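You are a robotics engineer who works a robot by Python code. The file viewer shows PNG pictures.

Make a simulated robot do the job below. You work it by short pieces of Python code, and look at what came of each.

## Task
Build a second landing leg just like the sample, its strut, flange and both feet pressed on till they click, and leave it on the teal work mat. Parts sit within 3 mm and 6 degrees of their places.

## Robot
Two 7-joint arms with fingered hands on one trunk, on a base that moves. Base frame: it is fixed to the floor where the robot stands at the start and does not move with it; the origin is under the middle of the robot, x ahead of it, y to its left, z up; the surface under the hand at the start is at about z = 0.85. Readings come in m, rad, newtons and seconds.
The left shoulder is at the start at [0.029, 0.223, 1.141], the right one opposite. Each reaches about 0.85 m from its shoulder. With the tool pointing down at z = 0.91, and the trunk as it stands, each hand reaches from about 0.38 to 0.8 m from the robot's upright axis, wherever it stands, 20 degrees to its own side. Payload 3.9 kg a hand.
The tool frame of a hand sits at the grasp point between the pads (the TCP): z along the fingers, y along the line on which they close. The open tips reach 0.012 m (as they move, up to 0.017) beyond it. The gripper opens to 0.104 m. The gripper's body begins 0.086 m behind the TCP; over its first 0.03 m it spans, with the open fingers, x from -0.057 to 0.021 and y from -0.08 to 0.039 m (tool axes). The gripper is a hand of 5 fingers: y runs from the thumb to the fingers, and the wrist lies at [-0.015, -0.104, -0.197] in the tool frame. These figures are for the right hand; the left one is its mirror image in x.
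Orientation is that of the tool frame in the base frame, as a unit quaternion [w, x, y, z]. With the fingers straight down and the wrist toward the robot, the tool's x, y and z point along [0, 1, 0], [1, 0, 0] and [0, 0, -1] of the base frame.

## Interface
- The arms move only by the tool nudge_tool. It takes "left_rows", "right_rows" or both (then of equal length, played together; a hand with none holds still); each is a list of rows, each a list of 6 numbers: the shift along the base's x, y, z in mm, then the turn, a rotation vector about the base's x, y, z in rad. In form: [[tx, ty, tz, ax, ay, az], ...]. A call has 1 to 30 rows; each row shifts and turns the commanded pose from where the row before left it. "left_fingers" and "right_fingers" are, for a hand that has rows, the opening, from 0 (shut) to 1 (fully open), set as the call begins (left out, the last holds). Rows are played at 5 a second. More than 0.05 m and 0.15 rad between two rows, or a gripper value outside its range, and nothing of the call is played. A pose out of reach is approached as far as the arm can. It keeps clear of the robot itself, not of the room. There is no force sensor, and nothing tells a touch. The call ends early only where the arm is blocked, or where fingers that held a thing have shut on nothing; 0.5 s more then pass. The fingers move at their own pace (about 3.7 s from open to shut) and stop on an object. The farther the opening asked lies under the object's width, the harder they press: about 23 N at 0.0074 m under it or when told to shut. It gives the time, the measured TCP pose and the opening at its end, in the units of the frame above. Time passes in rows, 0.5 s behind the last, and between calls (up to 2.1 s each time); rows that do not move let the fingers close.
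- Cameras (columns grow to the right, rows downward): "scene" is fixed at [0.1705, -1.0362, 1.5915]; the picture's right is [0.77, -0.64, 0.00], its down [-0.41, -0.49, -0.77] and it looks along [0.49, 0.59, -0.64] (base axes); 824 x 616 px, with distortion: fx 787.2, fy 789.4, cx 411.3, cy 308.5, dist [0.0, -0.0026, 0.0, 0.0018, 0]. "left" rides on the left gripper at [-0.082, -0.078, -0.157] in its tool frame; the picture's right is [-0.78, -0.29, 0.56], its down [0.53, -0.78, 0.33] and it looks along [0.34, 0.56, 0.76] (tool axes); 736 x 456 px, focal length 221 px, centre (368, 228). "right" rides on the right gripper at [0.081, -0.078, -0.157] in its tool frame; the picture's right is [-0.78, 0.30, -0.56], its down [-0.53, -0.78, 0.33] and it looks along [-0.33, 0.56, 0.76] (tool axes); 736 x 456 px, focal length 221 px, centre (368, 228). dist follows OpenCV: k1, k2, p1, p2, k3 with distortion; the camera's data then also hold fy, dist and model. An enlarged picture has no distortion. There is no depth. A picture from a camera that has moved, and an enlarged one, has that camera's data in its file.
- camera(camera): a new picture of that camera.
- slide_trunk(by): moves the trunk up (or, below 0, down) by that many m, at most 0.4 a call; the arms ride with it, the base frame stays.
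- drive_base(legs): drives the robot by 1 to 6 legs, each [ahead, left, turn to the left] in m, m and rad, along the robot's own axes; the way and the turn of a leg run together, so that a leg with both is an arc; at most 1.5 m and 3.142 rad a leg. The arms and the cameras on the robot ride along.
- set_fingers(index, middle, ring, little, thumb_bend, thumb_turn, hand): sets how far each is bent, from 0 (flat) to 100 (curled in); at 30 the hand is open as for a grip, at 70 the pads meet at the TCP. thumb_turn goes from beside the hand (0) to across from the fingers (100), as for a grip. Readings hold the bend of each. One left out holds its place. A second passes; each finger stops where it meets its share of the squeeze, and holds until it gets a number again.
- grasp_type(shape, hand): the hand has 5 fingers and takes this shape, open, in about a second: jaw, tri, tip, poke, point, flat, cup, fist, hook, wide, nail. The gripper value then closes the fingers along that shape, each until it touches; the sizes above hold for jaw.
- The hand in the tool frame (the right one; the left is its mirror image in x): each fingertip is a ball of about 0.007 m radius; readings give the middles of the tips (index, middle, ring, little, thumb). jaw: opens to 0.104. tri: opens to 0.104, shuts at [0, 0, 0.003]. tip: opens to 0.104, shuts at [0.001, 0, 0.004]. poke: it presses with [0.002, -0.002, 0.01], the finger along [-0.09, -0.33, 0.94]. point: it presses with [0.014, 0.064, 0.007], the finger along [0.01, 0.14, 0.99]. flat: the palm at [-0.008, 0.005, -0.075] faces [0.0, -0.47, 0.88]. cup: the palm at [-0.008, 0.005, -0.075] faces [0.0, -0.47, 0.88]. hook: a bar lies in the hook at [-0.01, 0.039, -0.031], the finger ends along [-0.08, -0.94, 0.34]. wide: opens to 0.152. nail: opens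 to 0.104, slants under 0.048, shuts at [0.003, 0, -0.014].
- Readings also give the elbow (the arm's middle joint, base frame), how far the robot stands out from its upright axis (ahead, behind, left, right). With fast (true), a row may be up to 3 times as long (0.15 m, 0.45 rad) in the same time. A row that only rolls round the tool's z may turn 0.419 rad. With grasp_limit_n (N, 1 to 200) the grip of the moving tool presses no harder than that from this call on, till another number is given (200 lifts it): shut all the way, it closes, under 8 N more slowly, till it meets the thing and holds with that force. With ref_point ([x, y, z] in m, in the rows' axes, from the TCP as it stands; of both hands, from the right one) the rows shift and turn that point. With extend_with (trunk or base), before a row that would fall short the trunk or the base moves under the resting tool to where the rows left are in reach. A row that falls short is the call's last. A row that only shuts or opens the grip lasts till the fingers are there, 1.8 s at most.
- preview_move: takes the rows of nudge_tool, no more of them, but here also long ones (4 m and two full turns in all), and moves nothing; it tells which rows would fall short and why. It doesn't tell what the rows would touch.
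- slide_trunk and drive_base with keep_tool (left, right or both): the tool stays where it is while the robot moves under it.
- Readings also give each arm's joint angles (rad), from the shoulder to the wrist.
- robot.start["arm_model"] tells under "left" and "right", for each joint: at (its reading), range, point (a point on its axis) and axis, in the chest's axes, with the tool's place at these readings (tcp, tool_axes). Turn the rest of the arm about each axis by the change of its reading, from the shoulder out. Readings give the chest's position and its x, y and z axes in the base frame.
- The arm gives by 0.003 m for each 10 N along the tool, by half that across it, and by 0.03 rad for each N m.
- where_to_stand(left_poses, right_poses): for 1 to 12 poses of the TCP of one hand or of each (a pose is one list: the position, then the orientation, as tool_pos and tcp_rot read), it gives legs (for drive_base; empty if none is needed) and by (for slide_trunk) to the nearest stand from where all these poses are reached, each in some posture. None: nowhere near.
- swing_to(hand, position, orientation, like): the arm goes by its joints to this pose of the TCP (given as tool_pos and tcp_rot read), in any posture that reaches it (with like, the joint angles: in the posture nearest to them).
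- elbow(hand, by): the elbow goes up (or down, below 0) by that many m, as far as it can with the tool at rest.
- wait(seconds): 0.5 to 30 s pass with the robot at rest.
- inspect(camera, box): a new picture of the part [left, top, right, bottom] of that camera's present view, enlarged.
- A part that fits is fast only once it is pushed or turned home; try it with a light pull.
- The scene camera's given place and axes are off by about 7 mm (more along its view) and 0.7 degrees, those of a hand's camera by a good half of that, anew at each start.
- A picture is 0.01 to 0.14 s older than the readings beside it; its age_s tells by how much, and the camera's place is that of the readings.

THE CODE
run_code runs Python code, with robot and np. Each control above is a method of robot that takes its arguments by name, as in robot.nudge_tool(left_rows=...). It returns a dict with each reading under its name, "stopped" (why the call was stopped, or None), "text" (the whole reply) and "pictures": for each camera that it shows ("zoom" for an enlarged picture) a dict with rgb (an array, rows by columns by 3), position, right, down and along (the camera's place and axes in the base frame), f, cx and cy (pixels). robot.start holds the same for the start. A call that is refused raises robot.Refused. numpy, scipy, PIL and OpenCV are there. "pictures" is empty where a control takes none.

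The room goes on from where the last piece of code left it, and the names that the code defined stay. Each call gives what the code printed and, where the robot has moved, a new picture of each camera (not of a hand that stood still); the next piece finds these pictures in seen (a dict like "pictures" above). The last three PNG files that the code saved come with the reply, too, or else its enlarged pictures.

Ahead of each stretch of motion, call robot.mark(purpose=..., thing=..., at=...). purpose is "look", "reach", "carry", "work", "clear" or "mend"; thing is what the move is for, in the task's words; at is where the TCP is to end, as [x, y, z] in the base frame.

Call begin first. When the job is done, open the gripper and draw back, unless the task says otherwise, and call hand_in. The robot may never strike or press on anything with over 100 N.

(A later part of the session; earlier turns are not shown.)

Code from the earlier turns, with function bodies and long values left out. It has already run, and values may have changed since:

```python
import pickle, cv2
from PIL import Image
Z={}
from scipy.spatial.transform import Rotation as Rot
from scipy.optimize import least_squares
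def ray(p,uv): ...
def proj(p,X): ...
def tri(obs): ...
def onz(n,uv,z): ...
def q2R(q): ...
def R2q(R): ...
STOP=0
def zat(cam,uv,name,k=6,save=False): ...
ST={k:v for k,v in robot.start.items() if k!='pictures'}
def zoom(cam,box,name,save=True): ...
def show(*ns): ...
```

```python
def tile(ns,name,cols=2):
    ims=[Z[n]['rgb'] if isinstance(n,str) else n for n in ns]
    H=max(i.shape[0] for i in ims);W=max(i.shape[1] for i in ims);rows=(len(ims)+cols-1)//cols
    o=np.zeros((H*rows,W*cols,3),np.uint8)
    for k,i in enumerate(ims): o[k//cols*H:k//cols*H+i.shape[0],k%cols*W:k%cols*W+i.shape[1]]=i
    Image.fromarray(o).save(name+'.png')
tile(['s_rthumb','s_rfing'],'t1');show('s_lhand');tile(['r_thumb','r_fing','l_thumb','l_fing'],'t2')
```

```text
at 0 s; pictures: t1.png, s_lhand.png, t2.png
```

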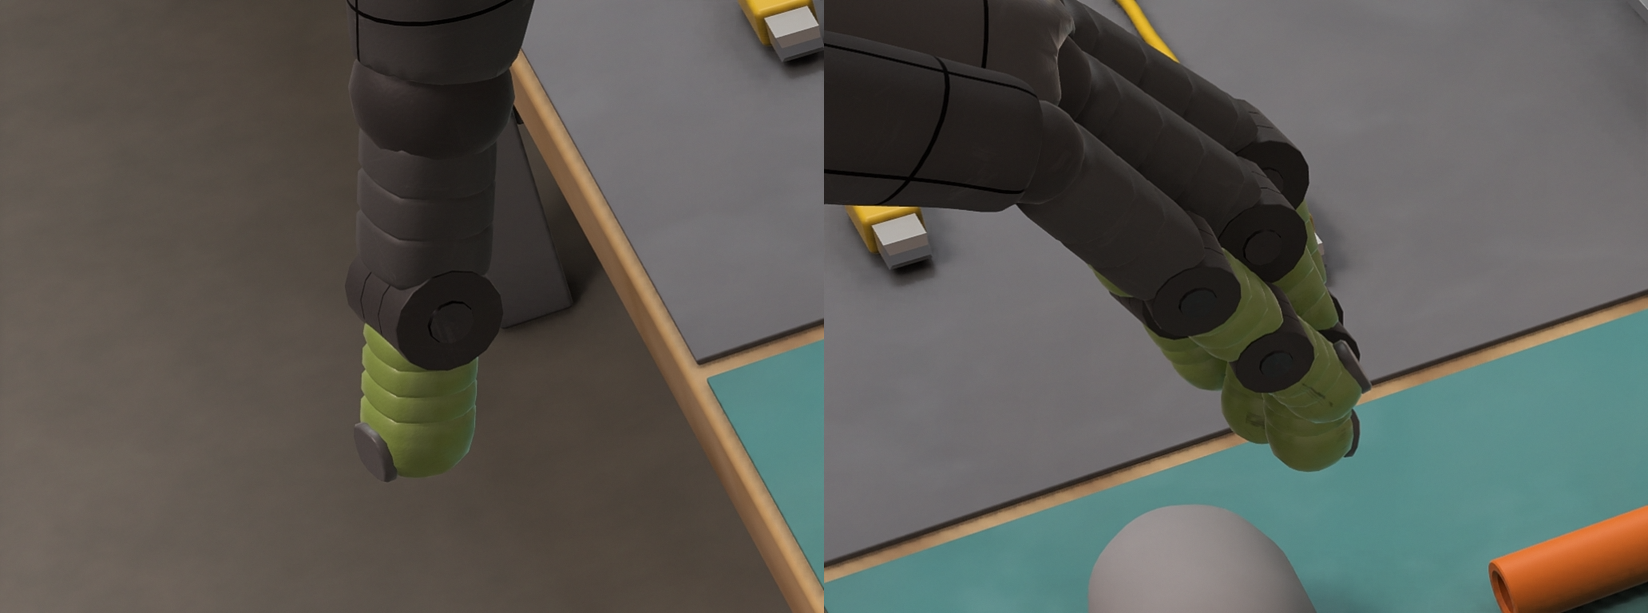

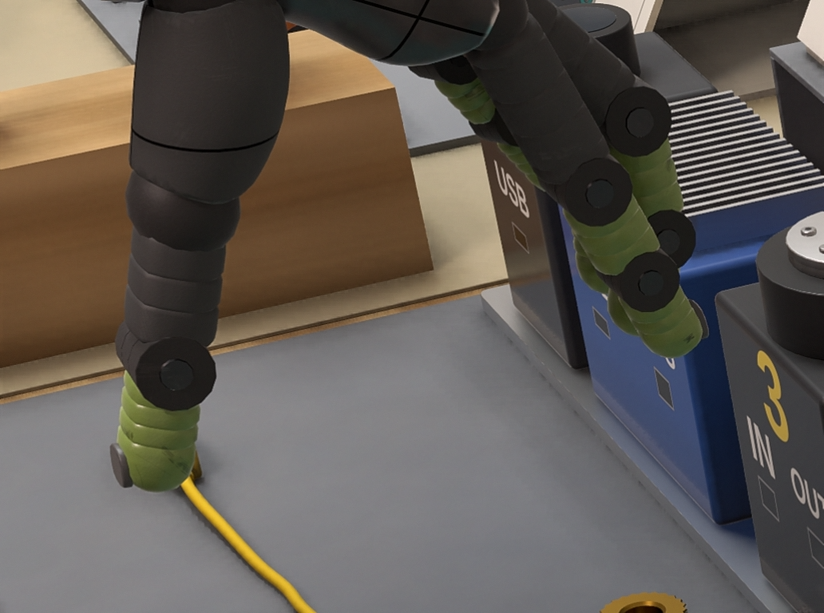

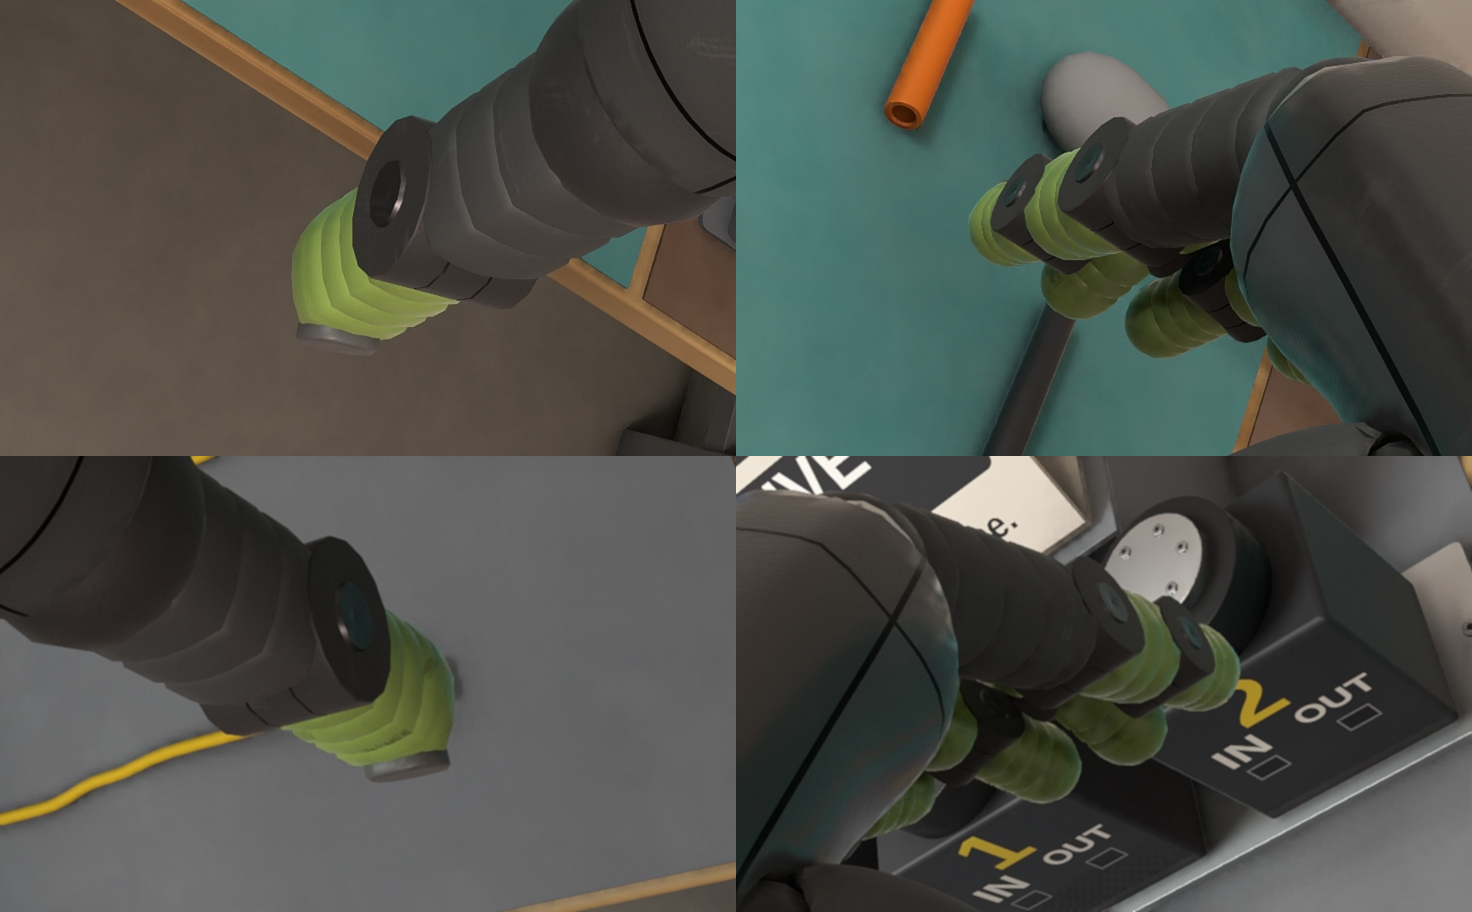

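```python
CAL={c:np.zeros(6) for c in ['scene','left','right']}
def campose(p,d=None,e=None):
    d=CAL[p['cam']] if d is None else d
    if '_R' not in p:
        R=np.stack([p['right'],p['down'],p['along']],1);U,_,Vt=np.linalg.svd(R);p['_R']=U@Vt
    if e is not None: d=d+e
    R=p['_R']; return np.array(p['position'])+R@d[:3],R@Rot.from_rotvec(d[3:]).as_matrix()
def proj(p,X,d=None,e=None):
    if isinstance(p,str): p=Z[p]
    o,R=campose(p,d,e);Y=(np.atleast_2d(X)-o)@R
    return np.stack([p['cx']+p['f']*Y[:,0]/Y[:,2],p['cy']+p.get('fy',p['f'])*Y[:,1]/Y[:,2]],-1)
def ray(p,uv):
    o,R=campose(p);d=R@np.array([(uv[0]-p['cx'])/p['f'],(uv[1]-p['cy'])/p.get('fy',p['f']),1]);return o,d/np.linalg.norm(d)
def tool(h,st=None):
    st=st or ST; return np.array(st[h+'_tool_pos']),q2R(st[h+'_tcp_rot'])
def tips(h,st=None):
    st=st or ST;p,R=tool(h,st);return p+np.array(st[h+'_fingertips'])@R.T
F={
'sTL':[('s_sign',(276,23)),('r_sign',(281.5,27)),('l_sign',(137,287))],
'sTR':[('s_sign',(626,305)),('r_sign',(551,305)),('l_sign',(502,16.5))],
'sBL':[('s_sign',(152.5,285)),('r_sign',(187,189)),('l_sign',(236,441))],
'sBR':[('s_sign',(481,582.5)),('r_sign',(449,438.5)),('l_sign',(588,212))],
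'tealFL':[('s_corner',(289,527)),('r_corner',(247,411)),('l_corner',(536,417))],
'greyFR':[('s_corner',(281,510)),('r_corner',(216,390)),('l_corner',(510,422))],
'rigscrew':[('s_rig',(515.5,365)),('r_rig',(489,297.5)),('l_rig',(465,201))],
'outsq':[('s_rig',(321,223)),('r_rig',(308.5,131)),('l_rig',(353.5,291.5))],
'fl_h1':[('s_fl',(80,266)),('l_sign',(670,349.5)),('r_fl',(155,105))],
'fl_h2':[('s_fl',(179.5,292)),('r_fl',(200,120)),('l_sign',(706,293))],
'fl_h0':[('r_fl',(151.5,66)),('l_sign',(605.5,338.5))],
'sl1_near':[('s_foot1',(450,290)),('l_foot1',(205,204)),('r_foot1',(409,185))],
'sl2_near':[('s_sl2',(96,321)),('l_fl',(660,242)),('r_fl',(351,403))],
'foot2_hole':[('s_fl',(669,410)),('r_fl',(414,191))],
'screwBL':[('s_sign',(468.5,153.5)),('l_sign',(143,311))],
'barA_j':[('s_bar1',(193,170)),('l_bar',(156,357)),('r_bar',(100,94))],
}
KN=[('s_rthumb',(418,422),tips('right')[4]),('s_lhand',(157,453),tips('left')[4]),('s_lhand',(672,326),tips('left')[0]),
    ('s_rfing',(1309-824,428),tips('right')[2]),
    ('r_fing',(1160-736,323),tips('right')[2]),('r_fing',(1076-736,284),tips('right')[1]),('r_fing',(1004-736,229),tips('right')[0]),
    ('l_fing',(1046-736,768-456),tips('left')[2]),('l_fing',(1132-736,730-456),tips('left')[1]),('l_fing',(1204-736,676-456),tips('left')[0])]
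for n,uv,X in KN: print(n,uv,proj(n,X))
PLANE=['tealFL']
LEVEL=[('sTL','sTR'),('sBL','sBR'),('fl_h1','fl_h2'),('fl_h1','fl_h0'),('sl1_near','sl2_near')]
NOISE={}
def bundle(verbose=True):
    global PT,NOISE
    names=list(F);X0=np.array([tri(F[k])[0] for k in names])
    stops=sorted({(Z[n]['cam'],Z[n]['stop']) for v in F.values() for n,_ in v if Z[n]['cam']!='scene'})
    cams=['scene','left','right']
    def un(x): return dict(zip(cams,x[:18].reshape(3,6))),dict(zip(stops,x[18:18+6*len(stops)].reshape(-1,6))),dict(zip(names,x[18+6*len(stops):].reshape(-1,3)))
    def res(x,pr=False):
        C,E,X=un(x);r=[]
        for k in names:
            for n,uv in F[k]:
                p=Z[n];e=proj(p,X[k],C[p['cam']],E.get((p['cam'],p['stop'])))[0]-uv;r+=list(e/1.0)
                if pr and np.linalg.norm(e)>1.5: print(k,n,e)
        for n,uv,Xk in KN:
            p=Z[n];s=0.0008*p['f']/np.linalg.norm(Xk-p['position']);e=proj(p,Xk,C[p['cam']])[0]-uv;r+=list(e/s)
            if pr: print('tip',n,e/s*0.8,'mm')
        r+=list(C['scene']/[.005,.005,.008,.008,.008,.008])
        for c in cams[1:]: r+=list(C[c]/[.003,.003,.004,.005,.005,.005])
        for e in E.values(): r+=list(e/[.0004,.0004,.0004,.0015,.0015,.0015])
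        for a,b in LEVEL: r.append((X[a][2]-X[b][2])/0.0004)
        return np.array(r)
    x0=np.concatenate([np.concatenate([CAL[c] for c in cams]),np.zeros(6*len(stops)),X0.ravel()])
    s=least_squares(res,x0,x_scale=0.001,loss='soft_l1',f_scale=2)
    C,E,X=un(s.x);CAL.update(C);PT=X;NOISE=E
    sd=np.sqrt(np.diag(np.linalg.inv(s.jac.T@s.jac)));Cs,_,Xs=un(sd)
    if verbose:
        res(s.x,True);print('cost',s.cost)
        for c in cams: print(c,C[c],Cs[c])
        for k in E: print(k,E[k])
        for k in X: print(k,X[k],Xs[k])
bundle()
```

```text
s_rthumb (418, 422) [[340.7897 459.7035]]
s_lhand (157, 453) [[ 56.3033 479.7787]]
s_lhand (672, 326) [[568.4876 339.4316]]
s_rfing (485, 428) [[409.0842 452.1299]]
r_fing (424, 323) [[423.4112 313.7453]]
r_fing (340, 284) [[329.4468 266.6147]]
r_fing (268, 229) [[264.0103 216.8349]]
l_fing (310, 312) [[316.4852 299.483 ]]
l_fing (396, 274) [[407.1468 258.3242]]
l_fing (468, 220) [[480.4599 205.6418]]
tip s_rthumb [ 0.0784 -0.402 ] mm
tip s_lhand [0.357  0.9264] mm
tip s_lhand [-0.8318  0.2334] mm
tip s_rfing [-0.0575  0.3188] mm
tip r_fing [0.6164 0.3823] mm
tip r_fing [-0.7716 -0.9107] mm
tip r_fing [0.6142 0.228 ] mm
tip l_fing [-0.832   0.1584] mm
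tip l_fing [-0.0442 -0.3954] mm
tip l_fing [ 0.0826 -0.1211] mm
cost 19.728167933212355
scene [ 0.0004  0.0035  0.0013  0.0054 -0.0151 -0.0206] [0.002  0.0017 0.0029 0.0021 0.002  0.0021]
left [ 0.0025 -0.0016  0.0001  0.0028 -0.0023  0.0013] [0.0009 0.0007 0.0009 0.0028 0.003  0.0023]
right [-0.0005 -0.0028 -0.0048 -0.0036 -0.0044 -0.0041] [0.0008 0.0008 0.0011 0.0028 0.0027 0.0022]
('left', 0) [ 0.0002  0.0001  0.     -0.      0.0004  0.0001]
('right', 0) [-0.0001  0.     -0.     -0.0005 -0.0008 -0.0003]
sTL [ 0.8712 -0.1324  0.9314] [0.002  0.0012 0.0018]
sTR [ 0.8534 -0.312   0.9313] [0.0019 0.001  0.0017]
sBL [ 0.8259 -0.1284  0.8535] [0.0019 0.0012 0.002 ]
sBR [ 0.8084 -0.3073  0.8536] [0.0019 0.001  0.0019]
tealFL [ 0.3966 -0.0526  0.8482] [0.0009 0.0011 0.0015]
greyFR [ 0.3976 -0.044   0.8479] [0.0009 0.0011 0.0015]
rigscrew [ 0.7247 -0.0577  0.856 ] [0.0016 0.0013 0.0019]
outsq [ 0.6925 -0.0131  0.8932] [0.0015 0.0014 0.0018]
fl_h1 [ 0.721  -0.2897  0.8542] [0.0015 0.0009 0.0017]
fl_h2 [ 0.7342 -0.3131  0.8543] [0.0016 0.0009 0.0017]
fl_h0 [ 0.7443 -0.2764  0.8542] [0.0016 0.0009 0.0018]
sl1_near [ 0.5269 -0.1714  0.8575] [0.0009 0.0009 0.0015]
sl2_near [ 0.6288 -0.4617  0.8577] [0.0014 0.0009 0.0015]
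foot2_hole [ 0.7832 -0.4372  0.8732] [0.0019 0.0011 0.0018]
screwBL [ 0.957  -0.1234  0.8489] [0.0026 0.0016 0.0024]
barA_j [ 0.448  -0.2548  0.8628] [0.0009 0.0007 0.0013]
at 0 s; pictures: none, as the robot has not moved
```

```python
from scipy.ndimage import map_coordinates, gaussian_filter
D=dict(rod_r=.006,bar_h=.135,tee_r=.014,tee_h=.022,sock_r=.0115,sock_l=.04,pin_l=.026,
       sl_r=.009,sl_l=.086,st_r=.008,st_l=.13,sp_r=.006,sp_l=.02,fl_R=.025,fl_t=.006,hub_r=.013,fl_h=.026,
       f_r0=.015,f_r1=.02,f_r2=.0235,f_r3=.0245,f_r4=.0235,f_r5=.02,f_r6=.014,f_r7=.006,f_l=.075)
NA=64;ANG=np.linspace(0,2*np.pi,NA,endpoint=False)
def rev(prof,ax=0):
    P=np.concatenate([np.stack([np.full(NA,s),r*np.cos(ANG),r*np.sin(ANG)],1) for s,r in prof])
    return P if ax==0 else P[:,[1,0,2]]
FS=np.array([0,.11,.27,.45,.62,.78,.91,1.0])
def pieces(kind,D=D):
    d=type('d',(),D)
    if kind=='bar':
        c=.002
        return [rev([(-d.bar_h,d.rod_r-c),(-d.bar_h+c,d.rod_r),(d.bar_h-c,d.rod_r),(d.bar_h,d.rod_r-c)]),
                rev([(-d.tee_h,d.tee_r-.003),(-d.tee_h+.0009,d.tee_r-.0009),(-d.tee_h+.003,d.tee_r),(d.tee_h-.003,d.tee_r),(d.tee_h-.0009,d.tee_r-.0009),(d.tee_h,d.tee_r-.003)]),
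                rev([(0,d.sock_r),(d.sock_l,d.sock_r)],1)]
    if kind=='sleeve': return [rev([(-d.sl_l/2,d.sl_r-.0005),(-d.sl_l/2+.0005,d.sl_r),(d.sl_l/2-.0005,d.sl_r),(d.sl_l/2,d.sl_r-.0005)])]
    if kind=='strut': # origin at shoulder, +x toward plain end
        return [rev([(0,d.st_r),(d.st_l-.001,d.st_r),(d.st_l,d.st_r-.001)]),rev([(-d.sp_l,d.sp_r-.002),(-d.sp_l+.002,d.sp_r),(0.01,d.sp_r)])]
    if kind=='flange': # origin at plate bottom, +x toward hub mouth
        return [rev([(0,d.fl_R),(d.fl_t,d.fl_R)]),rev([(d.fl_t,d.hub_r),(d.fl_h,d.hub_r)])]
    if kind=='foot': # origin at the face with hole, +x into the foot
        return [rev([(s*d.f_l,D['f_r%d'%i]) for i,s in enumerate(FS)])]
def Rx2(a,up=(0,0,1)):
    a=np.array(a,float);a/=np.linalg.norm(a);y=np.cross(up,a)
    if np.linalg.norm(y)<1e-6:y=np.array([0,1.,0])
    y/=np.linalg.norm(y);return np.stack([a,y,np.cross(a,y)],1)
def hull(uv):
    idx=cv2.convexHull(uv.astype(np.float32),returnPoints=False)[:,0];h=uv[idx]
    e=np.roll(h,-1,0)-h;L=np.linalg.norm(e,axis=1);k=L>1e-3;h,e,L=h[k],e[k],L[k]
    n=np.stack([e[:,1],-e[:,0]],1)/L[:,None]
    if np.mean(np.sum(n*(h-h.mean(0)),1))<0:n=-n
    return h,e,L,n
def sdist(H,x): return (x@H[3].T-np.sum(H[3]*H[0],1)).max(1)
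def lab(p):
    if '_lab' not in p:
        L=cv2.cvtColor(p['rgb'],cv2.COLOR_RGB2LAB).astype(np.float32);L[...,1:]*=2.5
        p['_lab']=gaussian_filter(L,(0.8,0.8,0))
    return p['_lab']
def pj(p,X): return proj(p,X,None,NOISE.get((p['cam'],p['stop'])))
def edges(o,n,w,others=(),masks=None,step=5,thr=4):
    p=Z[n];Hs=[hull(pj(p,P@o['R'].T+o['t'])) for P in pieces(o['kind'])]
    Ho=[hull(pj(p,P@q['R'].T+q['t'])) for q in others for P in pieces(q['kind'])]
    I=lab(p);out=[]
    for i,H in enumerate(Hs):
        h,e,L,nn=H;cs=np.r_[0,np.cumsum(L)];s=np.arange(0,min(cs[-1],2e4),step);k=np.searchsorted(cs,s,'right')-1
        x=h[k]+e[k]*((s-cs[k])/L[k])[:,None];N=nn[k]
        ok=(x[:,0]>w+2)&(x[:,0]<I.shape[1]-w-3)&(x[:,1]>w+2)&(x[:,1]<I.shape[0]-w-3)
        for j,G in enumerate(Hs+Ho):
            if j!=i: ok&=sdist(G,x)>4
        for m in (masks or {}).get(n,[]):
            m=np.array(m,float)
            if m.ndim==1: m=np.array([[m[0],m[1]],[m[2],m[1]],[m[2],m[3]],[m[0],m[3]]])
            ok&=sdist(hull(m),x)>0
        x,N=x[ok],N[ok]
        if len(x)==0: out.append(x);continue
        t=np.arange(-w-1,w+1.01,0.5);Q=x[:,None]+N[:,None]*t[None,:,None];T=np.stack([-N[:,1],N[:,0]],1)[:,None]
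        V=np.mean([np.stack([map_coordinates(I[...,c],[(Q+T*a)[...,1],(Q+T*a)[...,0]],order=1) for c in range(3)],-1) for a in(-1.5,0,1.5)],0)
        g=np.linalg.norm(V[:,2:]-V[:,:-2],axis=-1);tt=t[1:-1]
        j=np.argmax(g*np.exp(-0.5*(tt/(1.2*w))**2),1);ii=np.arange(len(j));good=(g[ii,j]>thr)&(j>0)&(j<len(tt)-1)
        j=np.clip(j,1,len(tt)-2);a,b,c=g[ii,j-1],g[ii,j],g[ii,j+1];dd=np.clip(0.5*(a-c)/np.minimum(a-2*b+c,-1e-6),-1,1)*0.5
        out.append((x+N*(tt[j]+dd)[:,None])[good])
    return out
def fit(o,views,dims=(),ws=(16,8,4,3),others=(),masks=None,prior=None,pr=True,wt=None):
    full=o['kind']=='bar'
    for w in ws:
        E={n:edges(o,n,w,others,masks) for n in views}
        def un(x):
            rv=np.r_[x[5] if full else 0,x[3:5]];DD=dict(D)
            for k,v in zip(dims,x[6:]):DD[k]=D[k]+v
            return o['t']+x[:3],o['R']@Rot.from_rotvec(rv*10).as_matrix(),DD
        def res(x):
            t,R,DD=un(x);Ps=pieces(o['kind'],DD);r=[x*50]
            for n in views:
                for P,e in zip(Ps,E[n]):
                    if len(e): r.append(sdist(hull(pj(Z[n],P@R.T+t)),e)*(wt or {}).get(n,1))
            if prior: r.append(np.repeat(np.array(prior(t,R)),50))
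            return np.concatenate(r)
        s=least_squares(res,np.zeros(6+len(dims)),loss='cauchy',f_scale=max(0.7,w/4),x_scale=1e-3,diff_step=None,max_nfev=25)
        o['t'],o['R'],DD=un(s.x);D.update(DD)
    o['E']=E
    if pr:
        print(o['kind'],'t',o['t'],'axis',o['R'][:,0],('sock',o['R'][:,1]) if full else '','n',len(s.fun),'med',np.median(abs(s.fun)).round(2),{k:round(D[k]*1000,2) for k in dims})
    return o
def draw(n,objs,pts=(),crop=False):
    p=Z[n];im=p['rgb'].copy()
    for o in objs:
        for P in pieces(o['kind']):
            h=hull(pj(p,P@o['R'].T+o['t']))[0];cv2.polylines(im,[np.round(h*16).astype(np.int32)],True,(255,255,0),1,cv2.LINE_AA,4)
        for e in o.get('E',{}).get(n,[]):
            for x in e: cv2.circle(im,tuple(int(v) for v in np.round(x)),1,(255,0,0),-1)
    for X in pts:
        cv2.drawMarker(im,tuple(int(v) for v in np.round(pj(p,X)[0])),(255,0,255),cv2.MARKER_CROSS,12,1)
    return im
Z0=0.8485
O={}
a=onz('s_bar1',(193,170),Z0+.014);b=onz('s_bar2',(433,457),Z0+.014);print(a,b,np.linalg.norm(a-b),onz('s_bar2',(503,565),Z0+.014))
O['bar']=dict(kind='bar',t=(a+b)/2,R=Rx2(b-a))
a=PT['sl1_near'];b=onz('s_foot1',(770,178),Z0+.009);print(np.linalg.norm(a-b));O['sl1']=dict(kind='sleeve',t=(a+b)/2,R=Rx2(b-a))
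a=PT['sl2_near'];b=onz('s_sl2',(396,155),Z0+.009);print(np.linalg.norm(a-b));O['sl2']=dict(kind='sleeve',t=(a+b)/2,R=Rx2(b-a))
a=onz('s_strut',(178,447),Z0+.008);b=onz('s_strut',(733,158),Z0+.008);print(np.linalg.norm(a-b),np.linalg.norm(a-onz('s_strut',(87,493),Z0+.008)));O['strut']=dict(kind='strut',t=a,R=Rx2(b-a))
c=(PT['fl_h0']+PT['fl_h2'])/2;O['flange']=dict(kind='flange',t=np.r_[c[:2],Z0],R=Rx2([0,0,1]))
a=PT['foot2_hole'];b=tri([('s_fl',(650,320)),('r_fl',(388,145)),('l_fl',(243,135))])[0];print(a,b);O['foot2']=dict(kind='foot',t=a,R=Rx2((b-a)*[1,1,0]))
a=onz('l_foot1',(198,358),Z0+.0245);b=tri([('s_foot1',(150,330)),('r_foot1',(222,258)),('l_foot1',(277,342))])[0];print(a,b);O['foot1']=dict(kind='foot',t=a,R=Rx2((b-a)*[1,1,0]))
fit(O['bar'],['s_bar1','s_bar2','l_bar','r_bar'],['rod_r','bar_h','tee_r','tee_h','sock_r','sock_l'])
fit(O['sl1'],['s_foot1','l_foot1','r_foot1'],['sl_r','sl_l'])
fit(O['sl2'],['s_sl2','l_fl','r_fl'],['sl_r','sl_l'])
fit(O['strut'],['s_strut','r_bar'],['st_r','st_l','sp_r','sp_l'],masks={'r_bar':[(600,0,736,230)]},prior=lambda t,R:[R[2,0]*500])
fit(O['flange'],['s_fl','l_sign','r_fl'],['fl_R','fl_t','hub_r','fl_h'],prior=lambda t,R:[R[0,0]*500,R[1,0]*500])
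fd=['f_r%d'%i for i in range(8)]+['f_l']
fit(O['foot1'],['s_foot1','l_foot1','r_foot1'],fd)
fit(O['foot2'],['s_fl','l_fl','r_fl'])
ob=list(O.values())
tile([draw(n,ob) for n in ['s_bar2','s_strut','s_fl','s_foot1']],'t1')
tile([draw(n,ob) for n in ['l_foot1','l_bar','r_bar','r_fl']],'t2')
```

```text
[ 0.4482 -0.2544  0.8625] [ 0.4264 -0.4736  0.8625] 0.22031096328662295 [ 0.4232 -0.5046  0.8625]
0.0860633593003315
0.08675064546522723
0.1289703875314134 0.01956147327744074
[ 0.7832 -0.4372  0.8732] [ 0.8011 -0.4106  0.8747]
[ 0.4623 -0.1277  0.873 ] [ 0.4556 -0.1595  0.8737]
bar t [ 0.4376 -0.3641  0.8611] axis [-0.1045 -0.9943  0.0211] ('sock', array([ 0.9931, -0.1055, -0.0511])) n 1181 med 0.33 {'rod_r': np.float64(4.8), 'bar_h': np.float64(138.57), 'tee_r': np.float64(12.01), 'tee_h': np.float64(23.11), 'sock_r': np.float64(10.55), 'sock_l': np.float64(35.66)}
sleeve t [ 0.5697 -0.1758  0.8574] axis [ 0.9953 -0.0973 -0.0018]  n 357 med 0.1 {'sl_r': np.float64(8.98), 'sl_l': np.float64(86.95)}
sleeve t [ 0.6721 -0.4612  0.8575] axis [ 1.      0.0074 -0.0027]  n 353 med 0.2 {'sl_r': np.float64(8.94), 'sl_l': np.float64(87.16)}
strut t [ 0.4635 -0.5585  0.8576] axis [ 0.9972 -0.0749 -0.    ]  n 431 med 0.15 {'st_r': np.float64(7.96), 'st_l': np.float64(129.86), 'sp_r': np.float64(3.9), 'sp_l': np.float64(18.07)}
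flange t [ 0.7392 -0.2947  0.8489] axis [ 0. -0.  1.]  n 350 med 0.09 {'fl_R': np.float64(24.89), 'fl_t': np.float64(5.39), 'hub_r': np.float64(12.96), 'fl_h': np.float64(23.4)}
foot t [ 0.4614 -0.128   0.8721] axis [-0.1704 -0.9853  0.0121]  n 424 med 0.36 {'f_r0': np.float64(16.34), 'f_r1': np.float64(21.57), 'f_r2': np.float64(24.73), 'f_r3': np.float64(25.13), 'f_r4': np.float64(24.87), 'f_r5': np.float64(22.04), 'f_r6': np.float64(16.99), 'f_r7': np.float64(9.24), 'f_l': np.float64(69.07)}
foot t [ 0.7838 -0.4365  0.8728] axis [ 0.5604  0.8282 -0.0058]  n 319 med 0.29 {}
at 0 s; pictures: t1.png, t2.png
```

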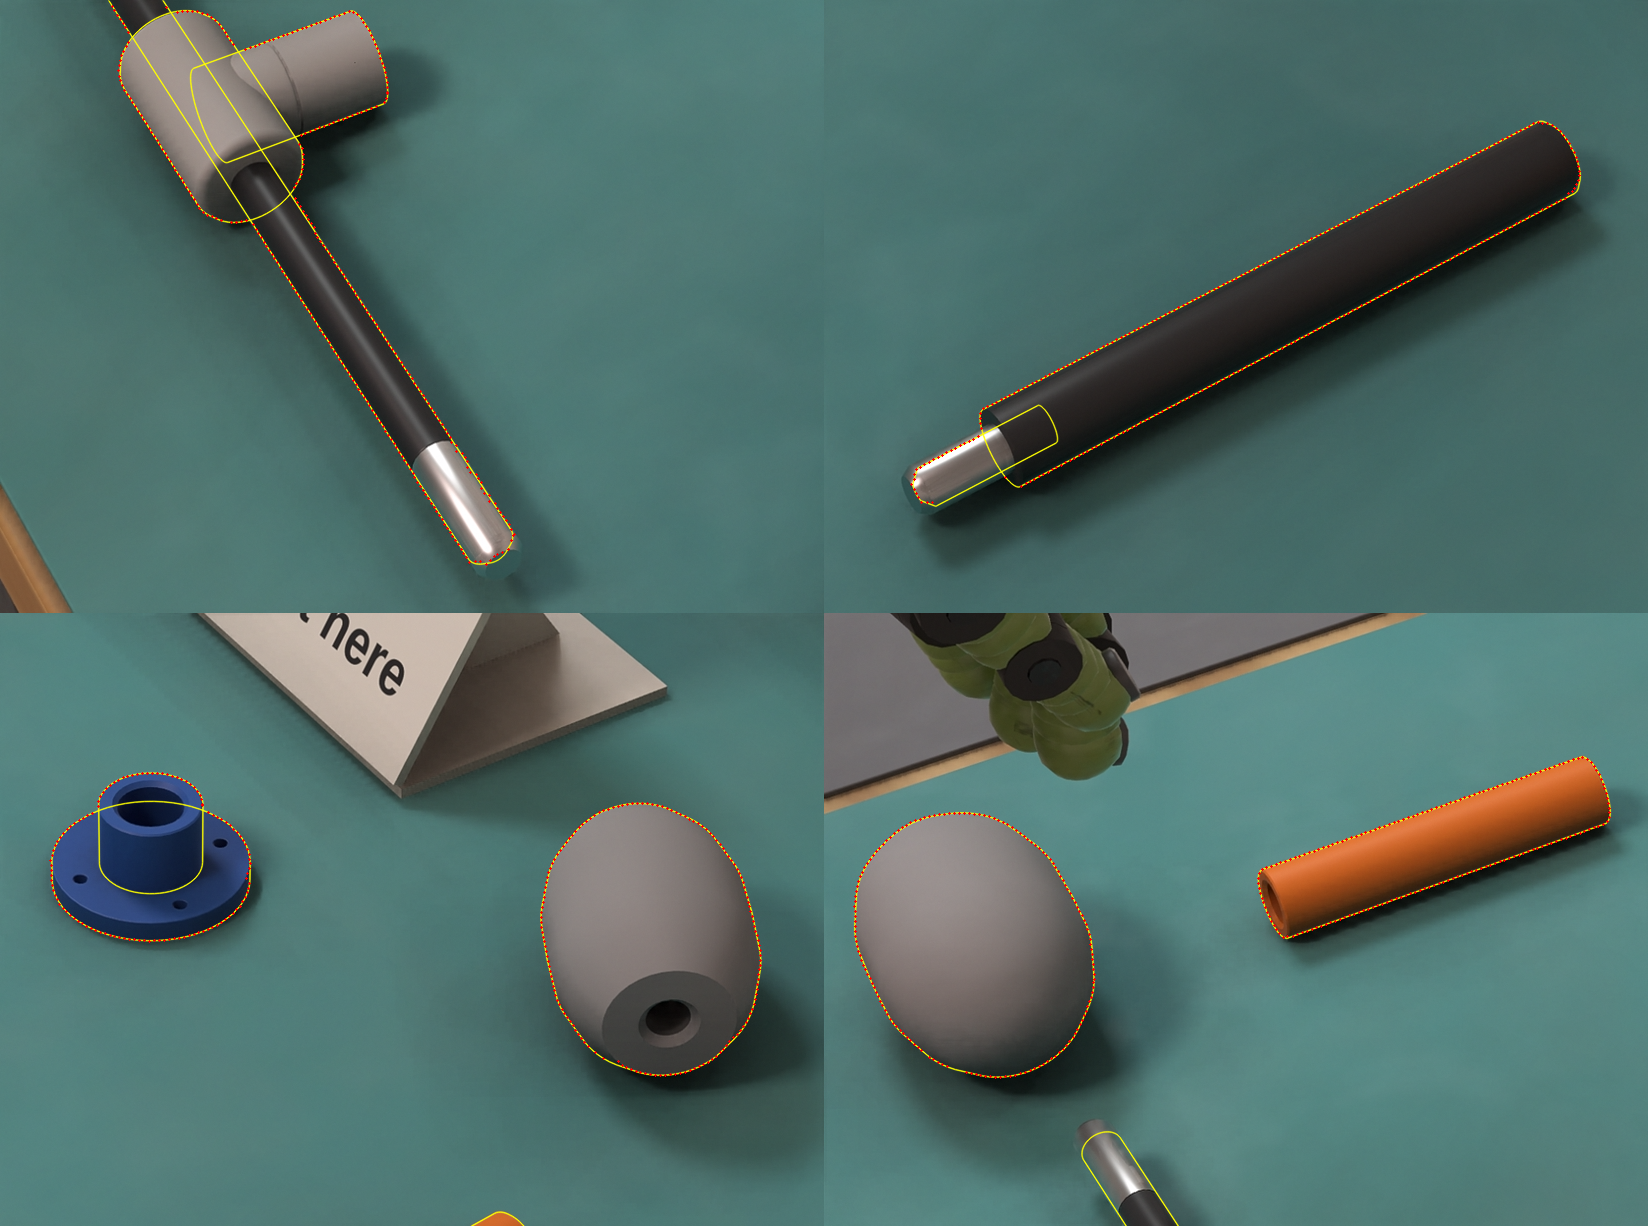

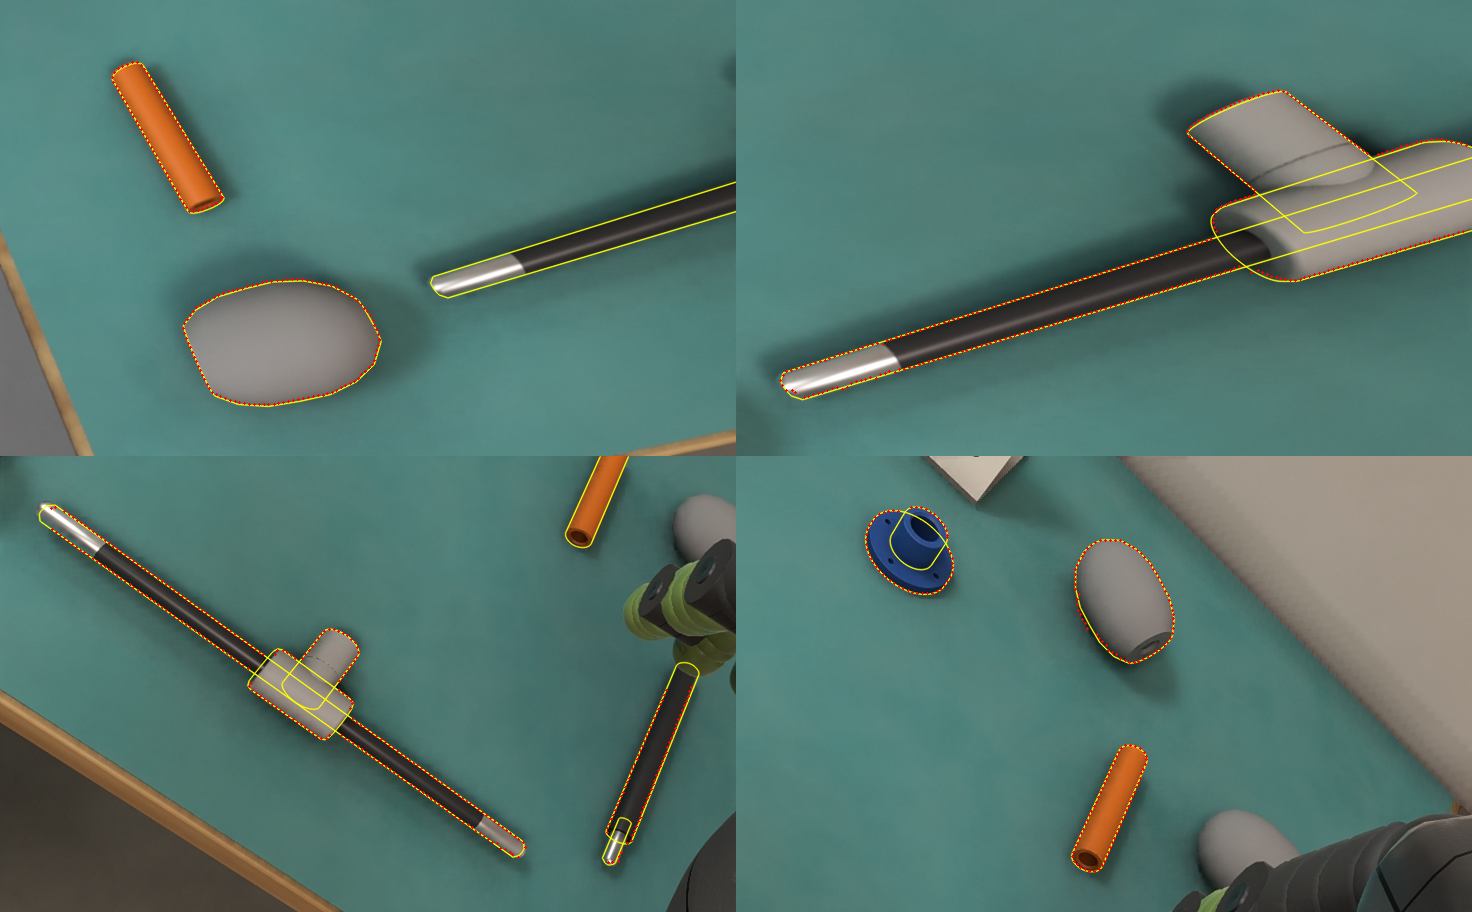

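```python
_pieces0=pieces
D.update(rod_r=.005,blk_h=.1105,sp_r=.005,sp_l=.02,bar_h=.141)
def pieces(kind,D=D):
    P=_pieces0(kind,D)
    if kind=='bar': P[0]=rev([(-D['blk_h'],D['rod_r']),(D['blk_h'],D['rod_r'])])
    if kind=='strut': P=P[:1]
    return P
fit(O['bar'],['s_bar1','s_bar2','l_bar','r_bar'],['rod_r','blk_h','tee_r','tee_h','sock_r','sock_l'],ws=(6,4,3,3))
b=O['bar']
def onaxis(n,uv,t,a):
    o,d=ray(Z[n],uv);s=np.linalg.lstsq(np.stack([a,-d],1),o-t,rcond=None)[0];return s[0],np.linalg.norm(t+a*s[0]-o-d*s[1])
print('tip',onaxis('s_bar2',(503,565),b['t'],b['R'][:,0]))
fit(O['strut'],['s_strut','r_bar'],['st_r','st_l'],masks={'r_bar':[(600,0,736,230)]},prior=lambda t,R:[R[2,0]*500],ws=(4,3))
print('pin',onaxis('s_strut',(87,493),O['strut']['t'],O['strut']['R'][:,0]))
zs=Z0+.025;lev=lambda t,R:[(t[2]-zs)*3000,R[2,0]*500]
S={}
c=onz('s_stee',(395,335),zs);a=onz('s_sl2',(682,478),zs);ax=(c-a)/np.linalg.norm(c-a);R=Rx2(ax);print(c,ax)
S['fA']=fit(dict(kind='foot',t=a,R=Rx2(-ax)),['s_sl2'],prior=lev)
S['fB']=fit(dict(kind='foot',t=2*c-a,R=Rx2(ax)),['s_sfoot'],prior=lev,ws=(25,16,8,4,3))
c=(S['fA']['t']+S['fB']['t'])/2;ax=S['fB']['t']-S['fA']['t'];print('faces',np.linalg.norm(ax),c);R=Rx2(ax)
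S['fl']=fit(dict(kind='flange',t=c+R[:,1]*.17,R=Rx2(-R[:,1])),['s_sflange'],prior=lev,ws=(25,16,8,4,3))
print('flange in bar frame',(S['fl']['t']-c)@R)
S['bar']=dict(kind='bar',t=c,R=R);S['st']=dict(kind='strut',t=c+R[:,1]*D['sock_l'],R=Rx2(R[:,1]))
def onplane(n,uv,t,a):
    o,d=ray(Z[n],uv);return o+d*((t-o)@a)/(d@a)
f=S['fl']
for uv in [(466,215.5),(554.5,207),(603,330.5)]:
    X=(onplane('s_sflange',uv,f['t']+f['R'][:,0]*D['fl_t'],f['R'][:,0])-f['t'])@R;print(X,np.degrees(np.arctan2(X[2],X[0])))
for k in ['fl_h0','fl_h1','fl_h2']:
    v=PT[k]-O['flange']['t'];print(k,np.degrees(np.arctan2(v[1],v[0])))
# bores
f=O['flange'];print('flange bore',[np.linalg.norm((onz('s_fl',uv,f['t'][2]+D['fl_h'])-f['t'])[:2]) for uv in [(111,190),(190,190),(117,192),(184,192)]])
f=O['foot2'];print('foot bore',[np.linalg.norm(onplane('s_fl',uv,f['t'],f['R'][:,0])-f['t']) for uv in [(639,412),(699,408),(646,407),(691,403)]])
f=O['sl2'];e=f['t']-f['R'][:,0]*D['sl_l']/2;print('sleeve bore',[np.linalg.norm(onplane('s_sl2',uv,e,f['R'][:,0])-e) for uv in [(81,293),(111,348),(86,297),(110,341)]])
print('mat corners',onz('s_sflange',(756,208),Z0),onz('s_sign',(484,123),Z0),onz('r_thumb',(627,288),Z0))
tile([draw(n,list(S.values())) for n in ['s_sflange','s_stee']],'t1')
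```

```text
bar t [ 0.4376 -0.3641  0.8611] axis [-0.1043 -0.9943  0.0211] ('sock', array([ 0.9931, -0.1053, -0.0513])) n 1041 med 0.32 {'rod_r': np.float64(4.78), 'blk_h': np.float64(112.68), 'tee_r': np.float64(12.01), 'tee_h': np.float64(23.12), 'sock_r': np.float64(10.55), 'sock_l': np.float64(35.67)}
tip (np.float64(0.1425454448433775), np.float64(2.978704303279773e-05))
strut t [ 0.4637 -0.5582  0.8571] axis [ 0.9972 -0.0749 -0.    ]  n 403 med 0.15 {'st_r': np.float64(7.97), 'st_l': np.float64(129.94)}
pin (np.float64(-0.019344530855035402), np.float64(0.0002799778687814587))
[ 0.6739 -0.6937  0.8735] [-0.1089 -0.9941 -0.    ]
foot t [ 0.6859 -0.5835  0.8735] axis [ 0.1136  0.9935 -0.0001]  n 273 med 0.11 {}
foot t [ 0.6616 -0.8027  0.8735] axis [-0.1118 -0.9937  0.    ]  n 342 med 0.29 {}
faces 0.22060161578008927 [ 0.6738 -0.6931  0.8735]
flange t [ 0.8436 -0.713   0.8735] axis [-0.9938  0.1109  0.0001]  n 233 med 0.04 {}
flange in bar frame [0.0011 0.171  0.    ]
[-0.0191 -0.0054 -0.0003] -179.0270971282316
[-0.     -0.0054  0.0192] 90.00388336979324
[ 0.0189 -0.0054 -0.0001] -0.3068751935974352
fl_h0 74.60077068369608
fl_h1 164.53754564817962
fl_h2 -105.31594071102033
flange bore [np.float64(0.009777411522594679), np.float64(0.00988316722287079), np.float64(0.008279806797984348), np.float64(0.008389827538744536)]
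foot bore [np.float64(0.006989099313546875), np.float64(0.007231149035947114), np.float64(0.005454973993536656), np.float64(0.005419066402735005)]
sleeve bore [np.float64(0.006857783090924844), np.float64(0.0068480410316541975), np.float64(0.00590086521519306), np.float64(0.005726397691187457)]
mat corners [ 0.915  -0.7188  0.8485] [ 0.9738 -0.1112  0.8485] [ 0.337  -0.6634  0.8485]
at 0 s; pictures: t1.png
```

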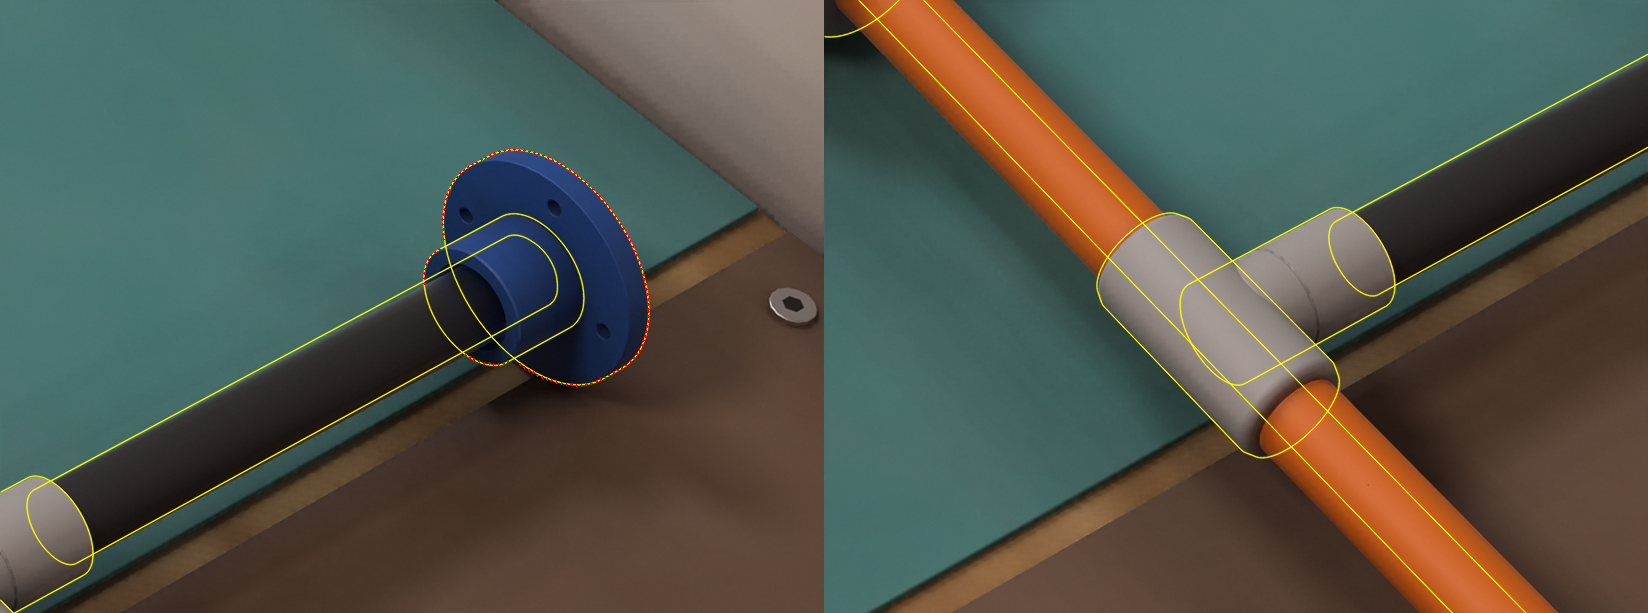

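```python
D.update(rod_r=.005,blk_h=.110,tee_r=.0125,tee_h=.0225,sock_r=.0105,sock_l=.036)
b2=dict(kind='bar',t=np.array([0.4376,-0.3641,0.8615]),R=Rx2([-0.1,-0.995,0])@Rot.from_rotvec([-.05,0,0]).as_matrix())
fit(b2,['s_bar1','s_bar2','l_bar','r_bar'],['rod_r','tee_r','tee_h','sock_r','sock_l'],ws=(6,4,3,3),prior=lambda t,R:[R[2,0]*1000])
tile([draw(n,[b2]) for n in ['s_bar1','s_bar2','l_bar','r_bar']],'t1')
fit(b2,['s_bar1','s_bar2','l_bar','r_bar'],['rod_r','tee_r','tee_h','sock_r','sock_l'],ws=(3,3))
```

```text
bar t [ 0.4376 -0.3642  0.8611] axis [-0.099  -0.9951  0.    ] ('sock', array([ 0.9936, -0.0988, -0.0539])) n 1093 med 0.36 {'rod_r': np.float64(4.83), 'tee_r': np.float64(12.03), 'tee_h': np.float64(22.78), 'sock_r': np.float64(10.56), 'sock_l': np.float64(35.62)}
bar t [ 0.4376 -0.3641  0.861 ] axis [-0.1039 -0.9944  0.0196] ('sock', array([ 0.9932, -0.1048, -0.0508])) n 1028 med 0.32 {'rod_r': np.float64(4.78), 'tee_r': np.float64(12.01), 'tee_h': np.float64(23.08), 'sock_r': np.float64(10.56), 'sock_l': np.float64(35.66)}
at 0 s; pictures: t1.png
```

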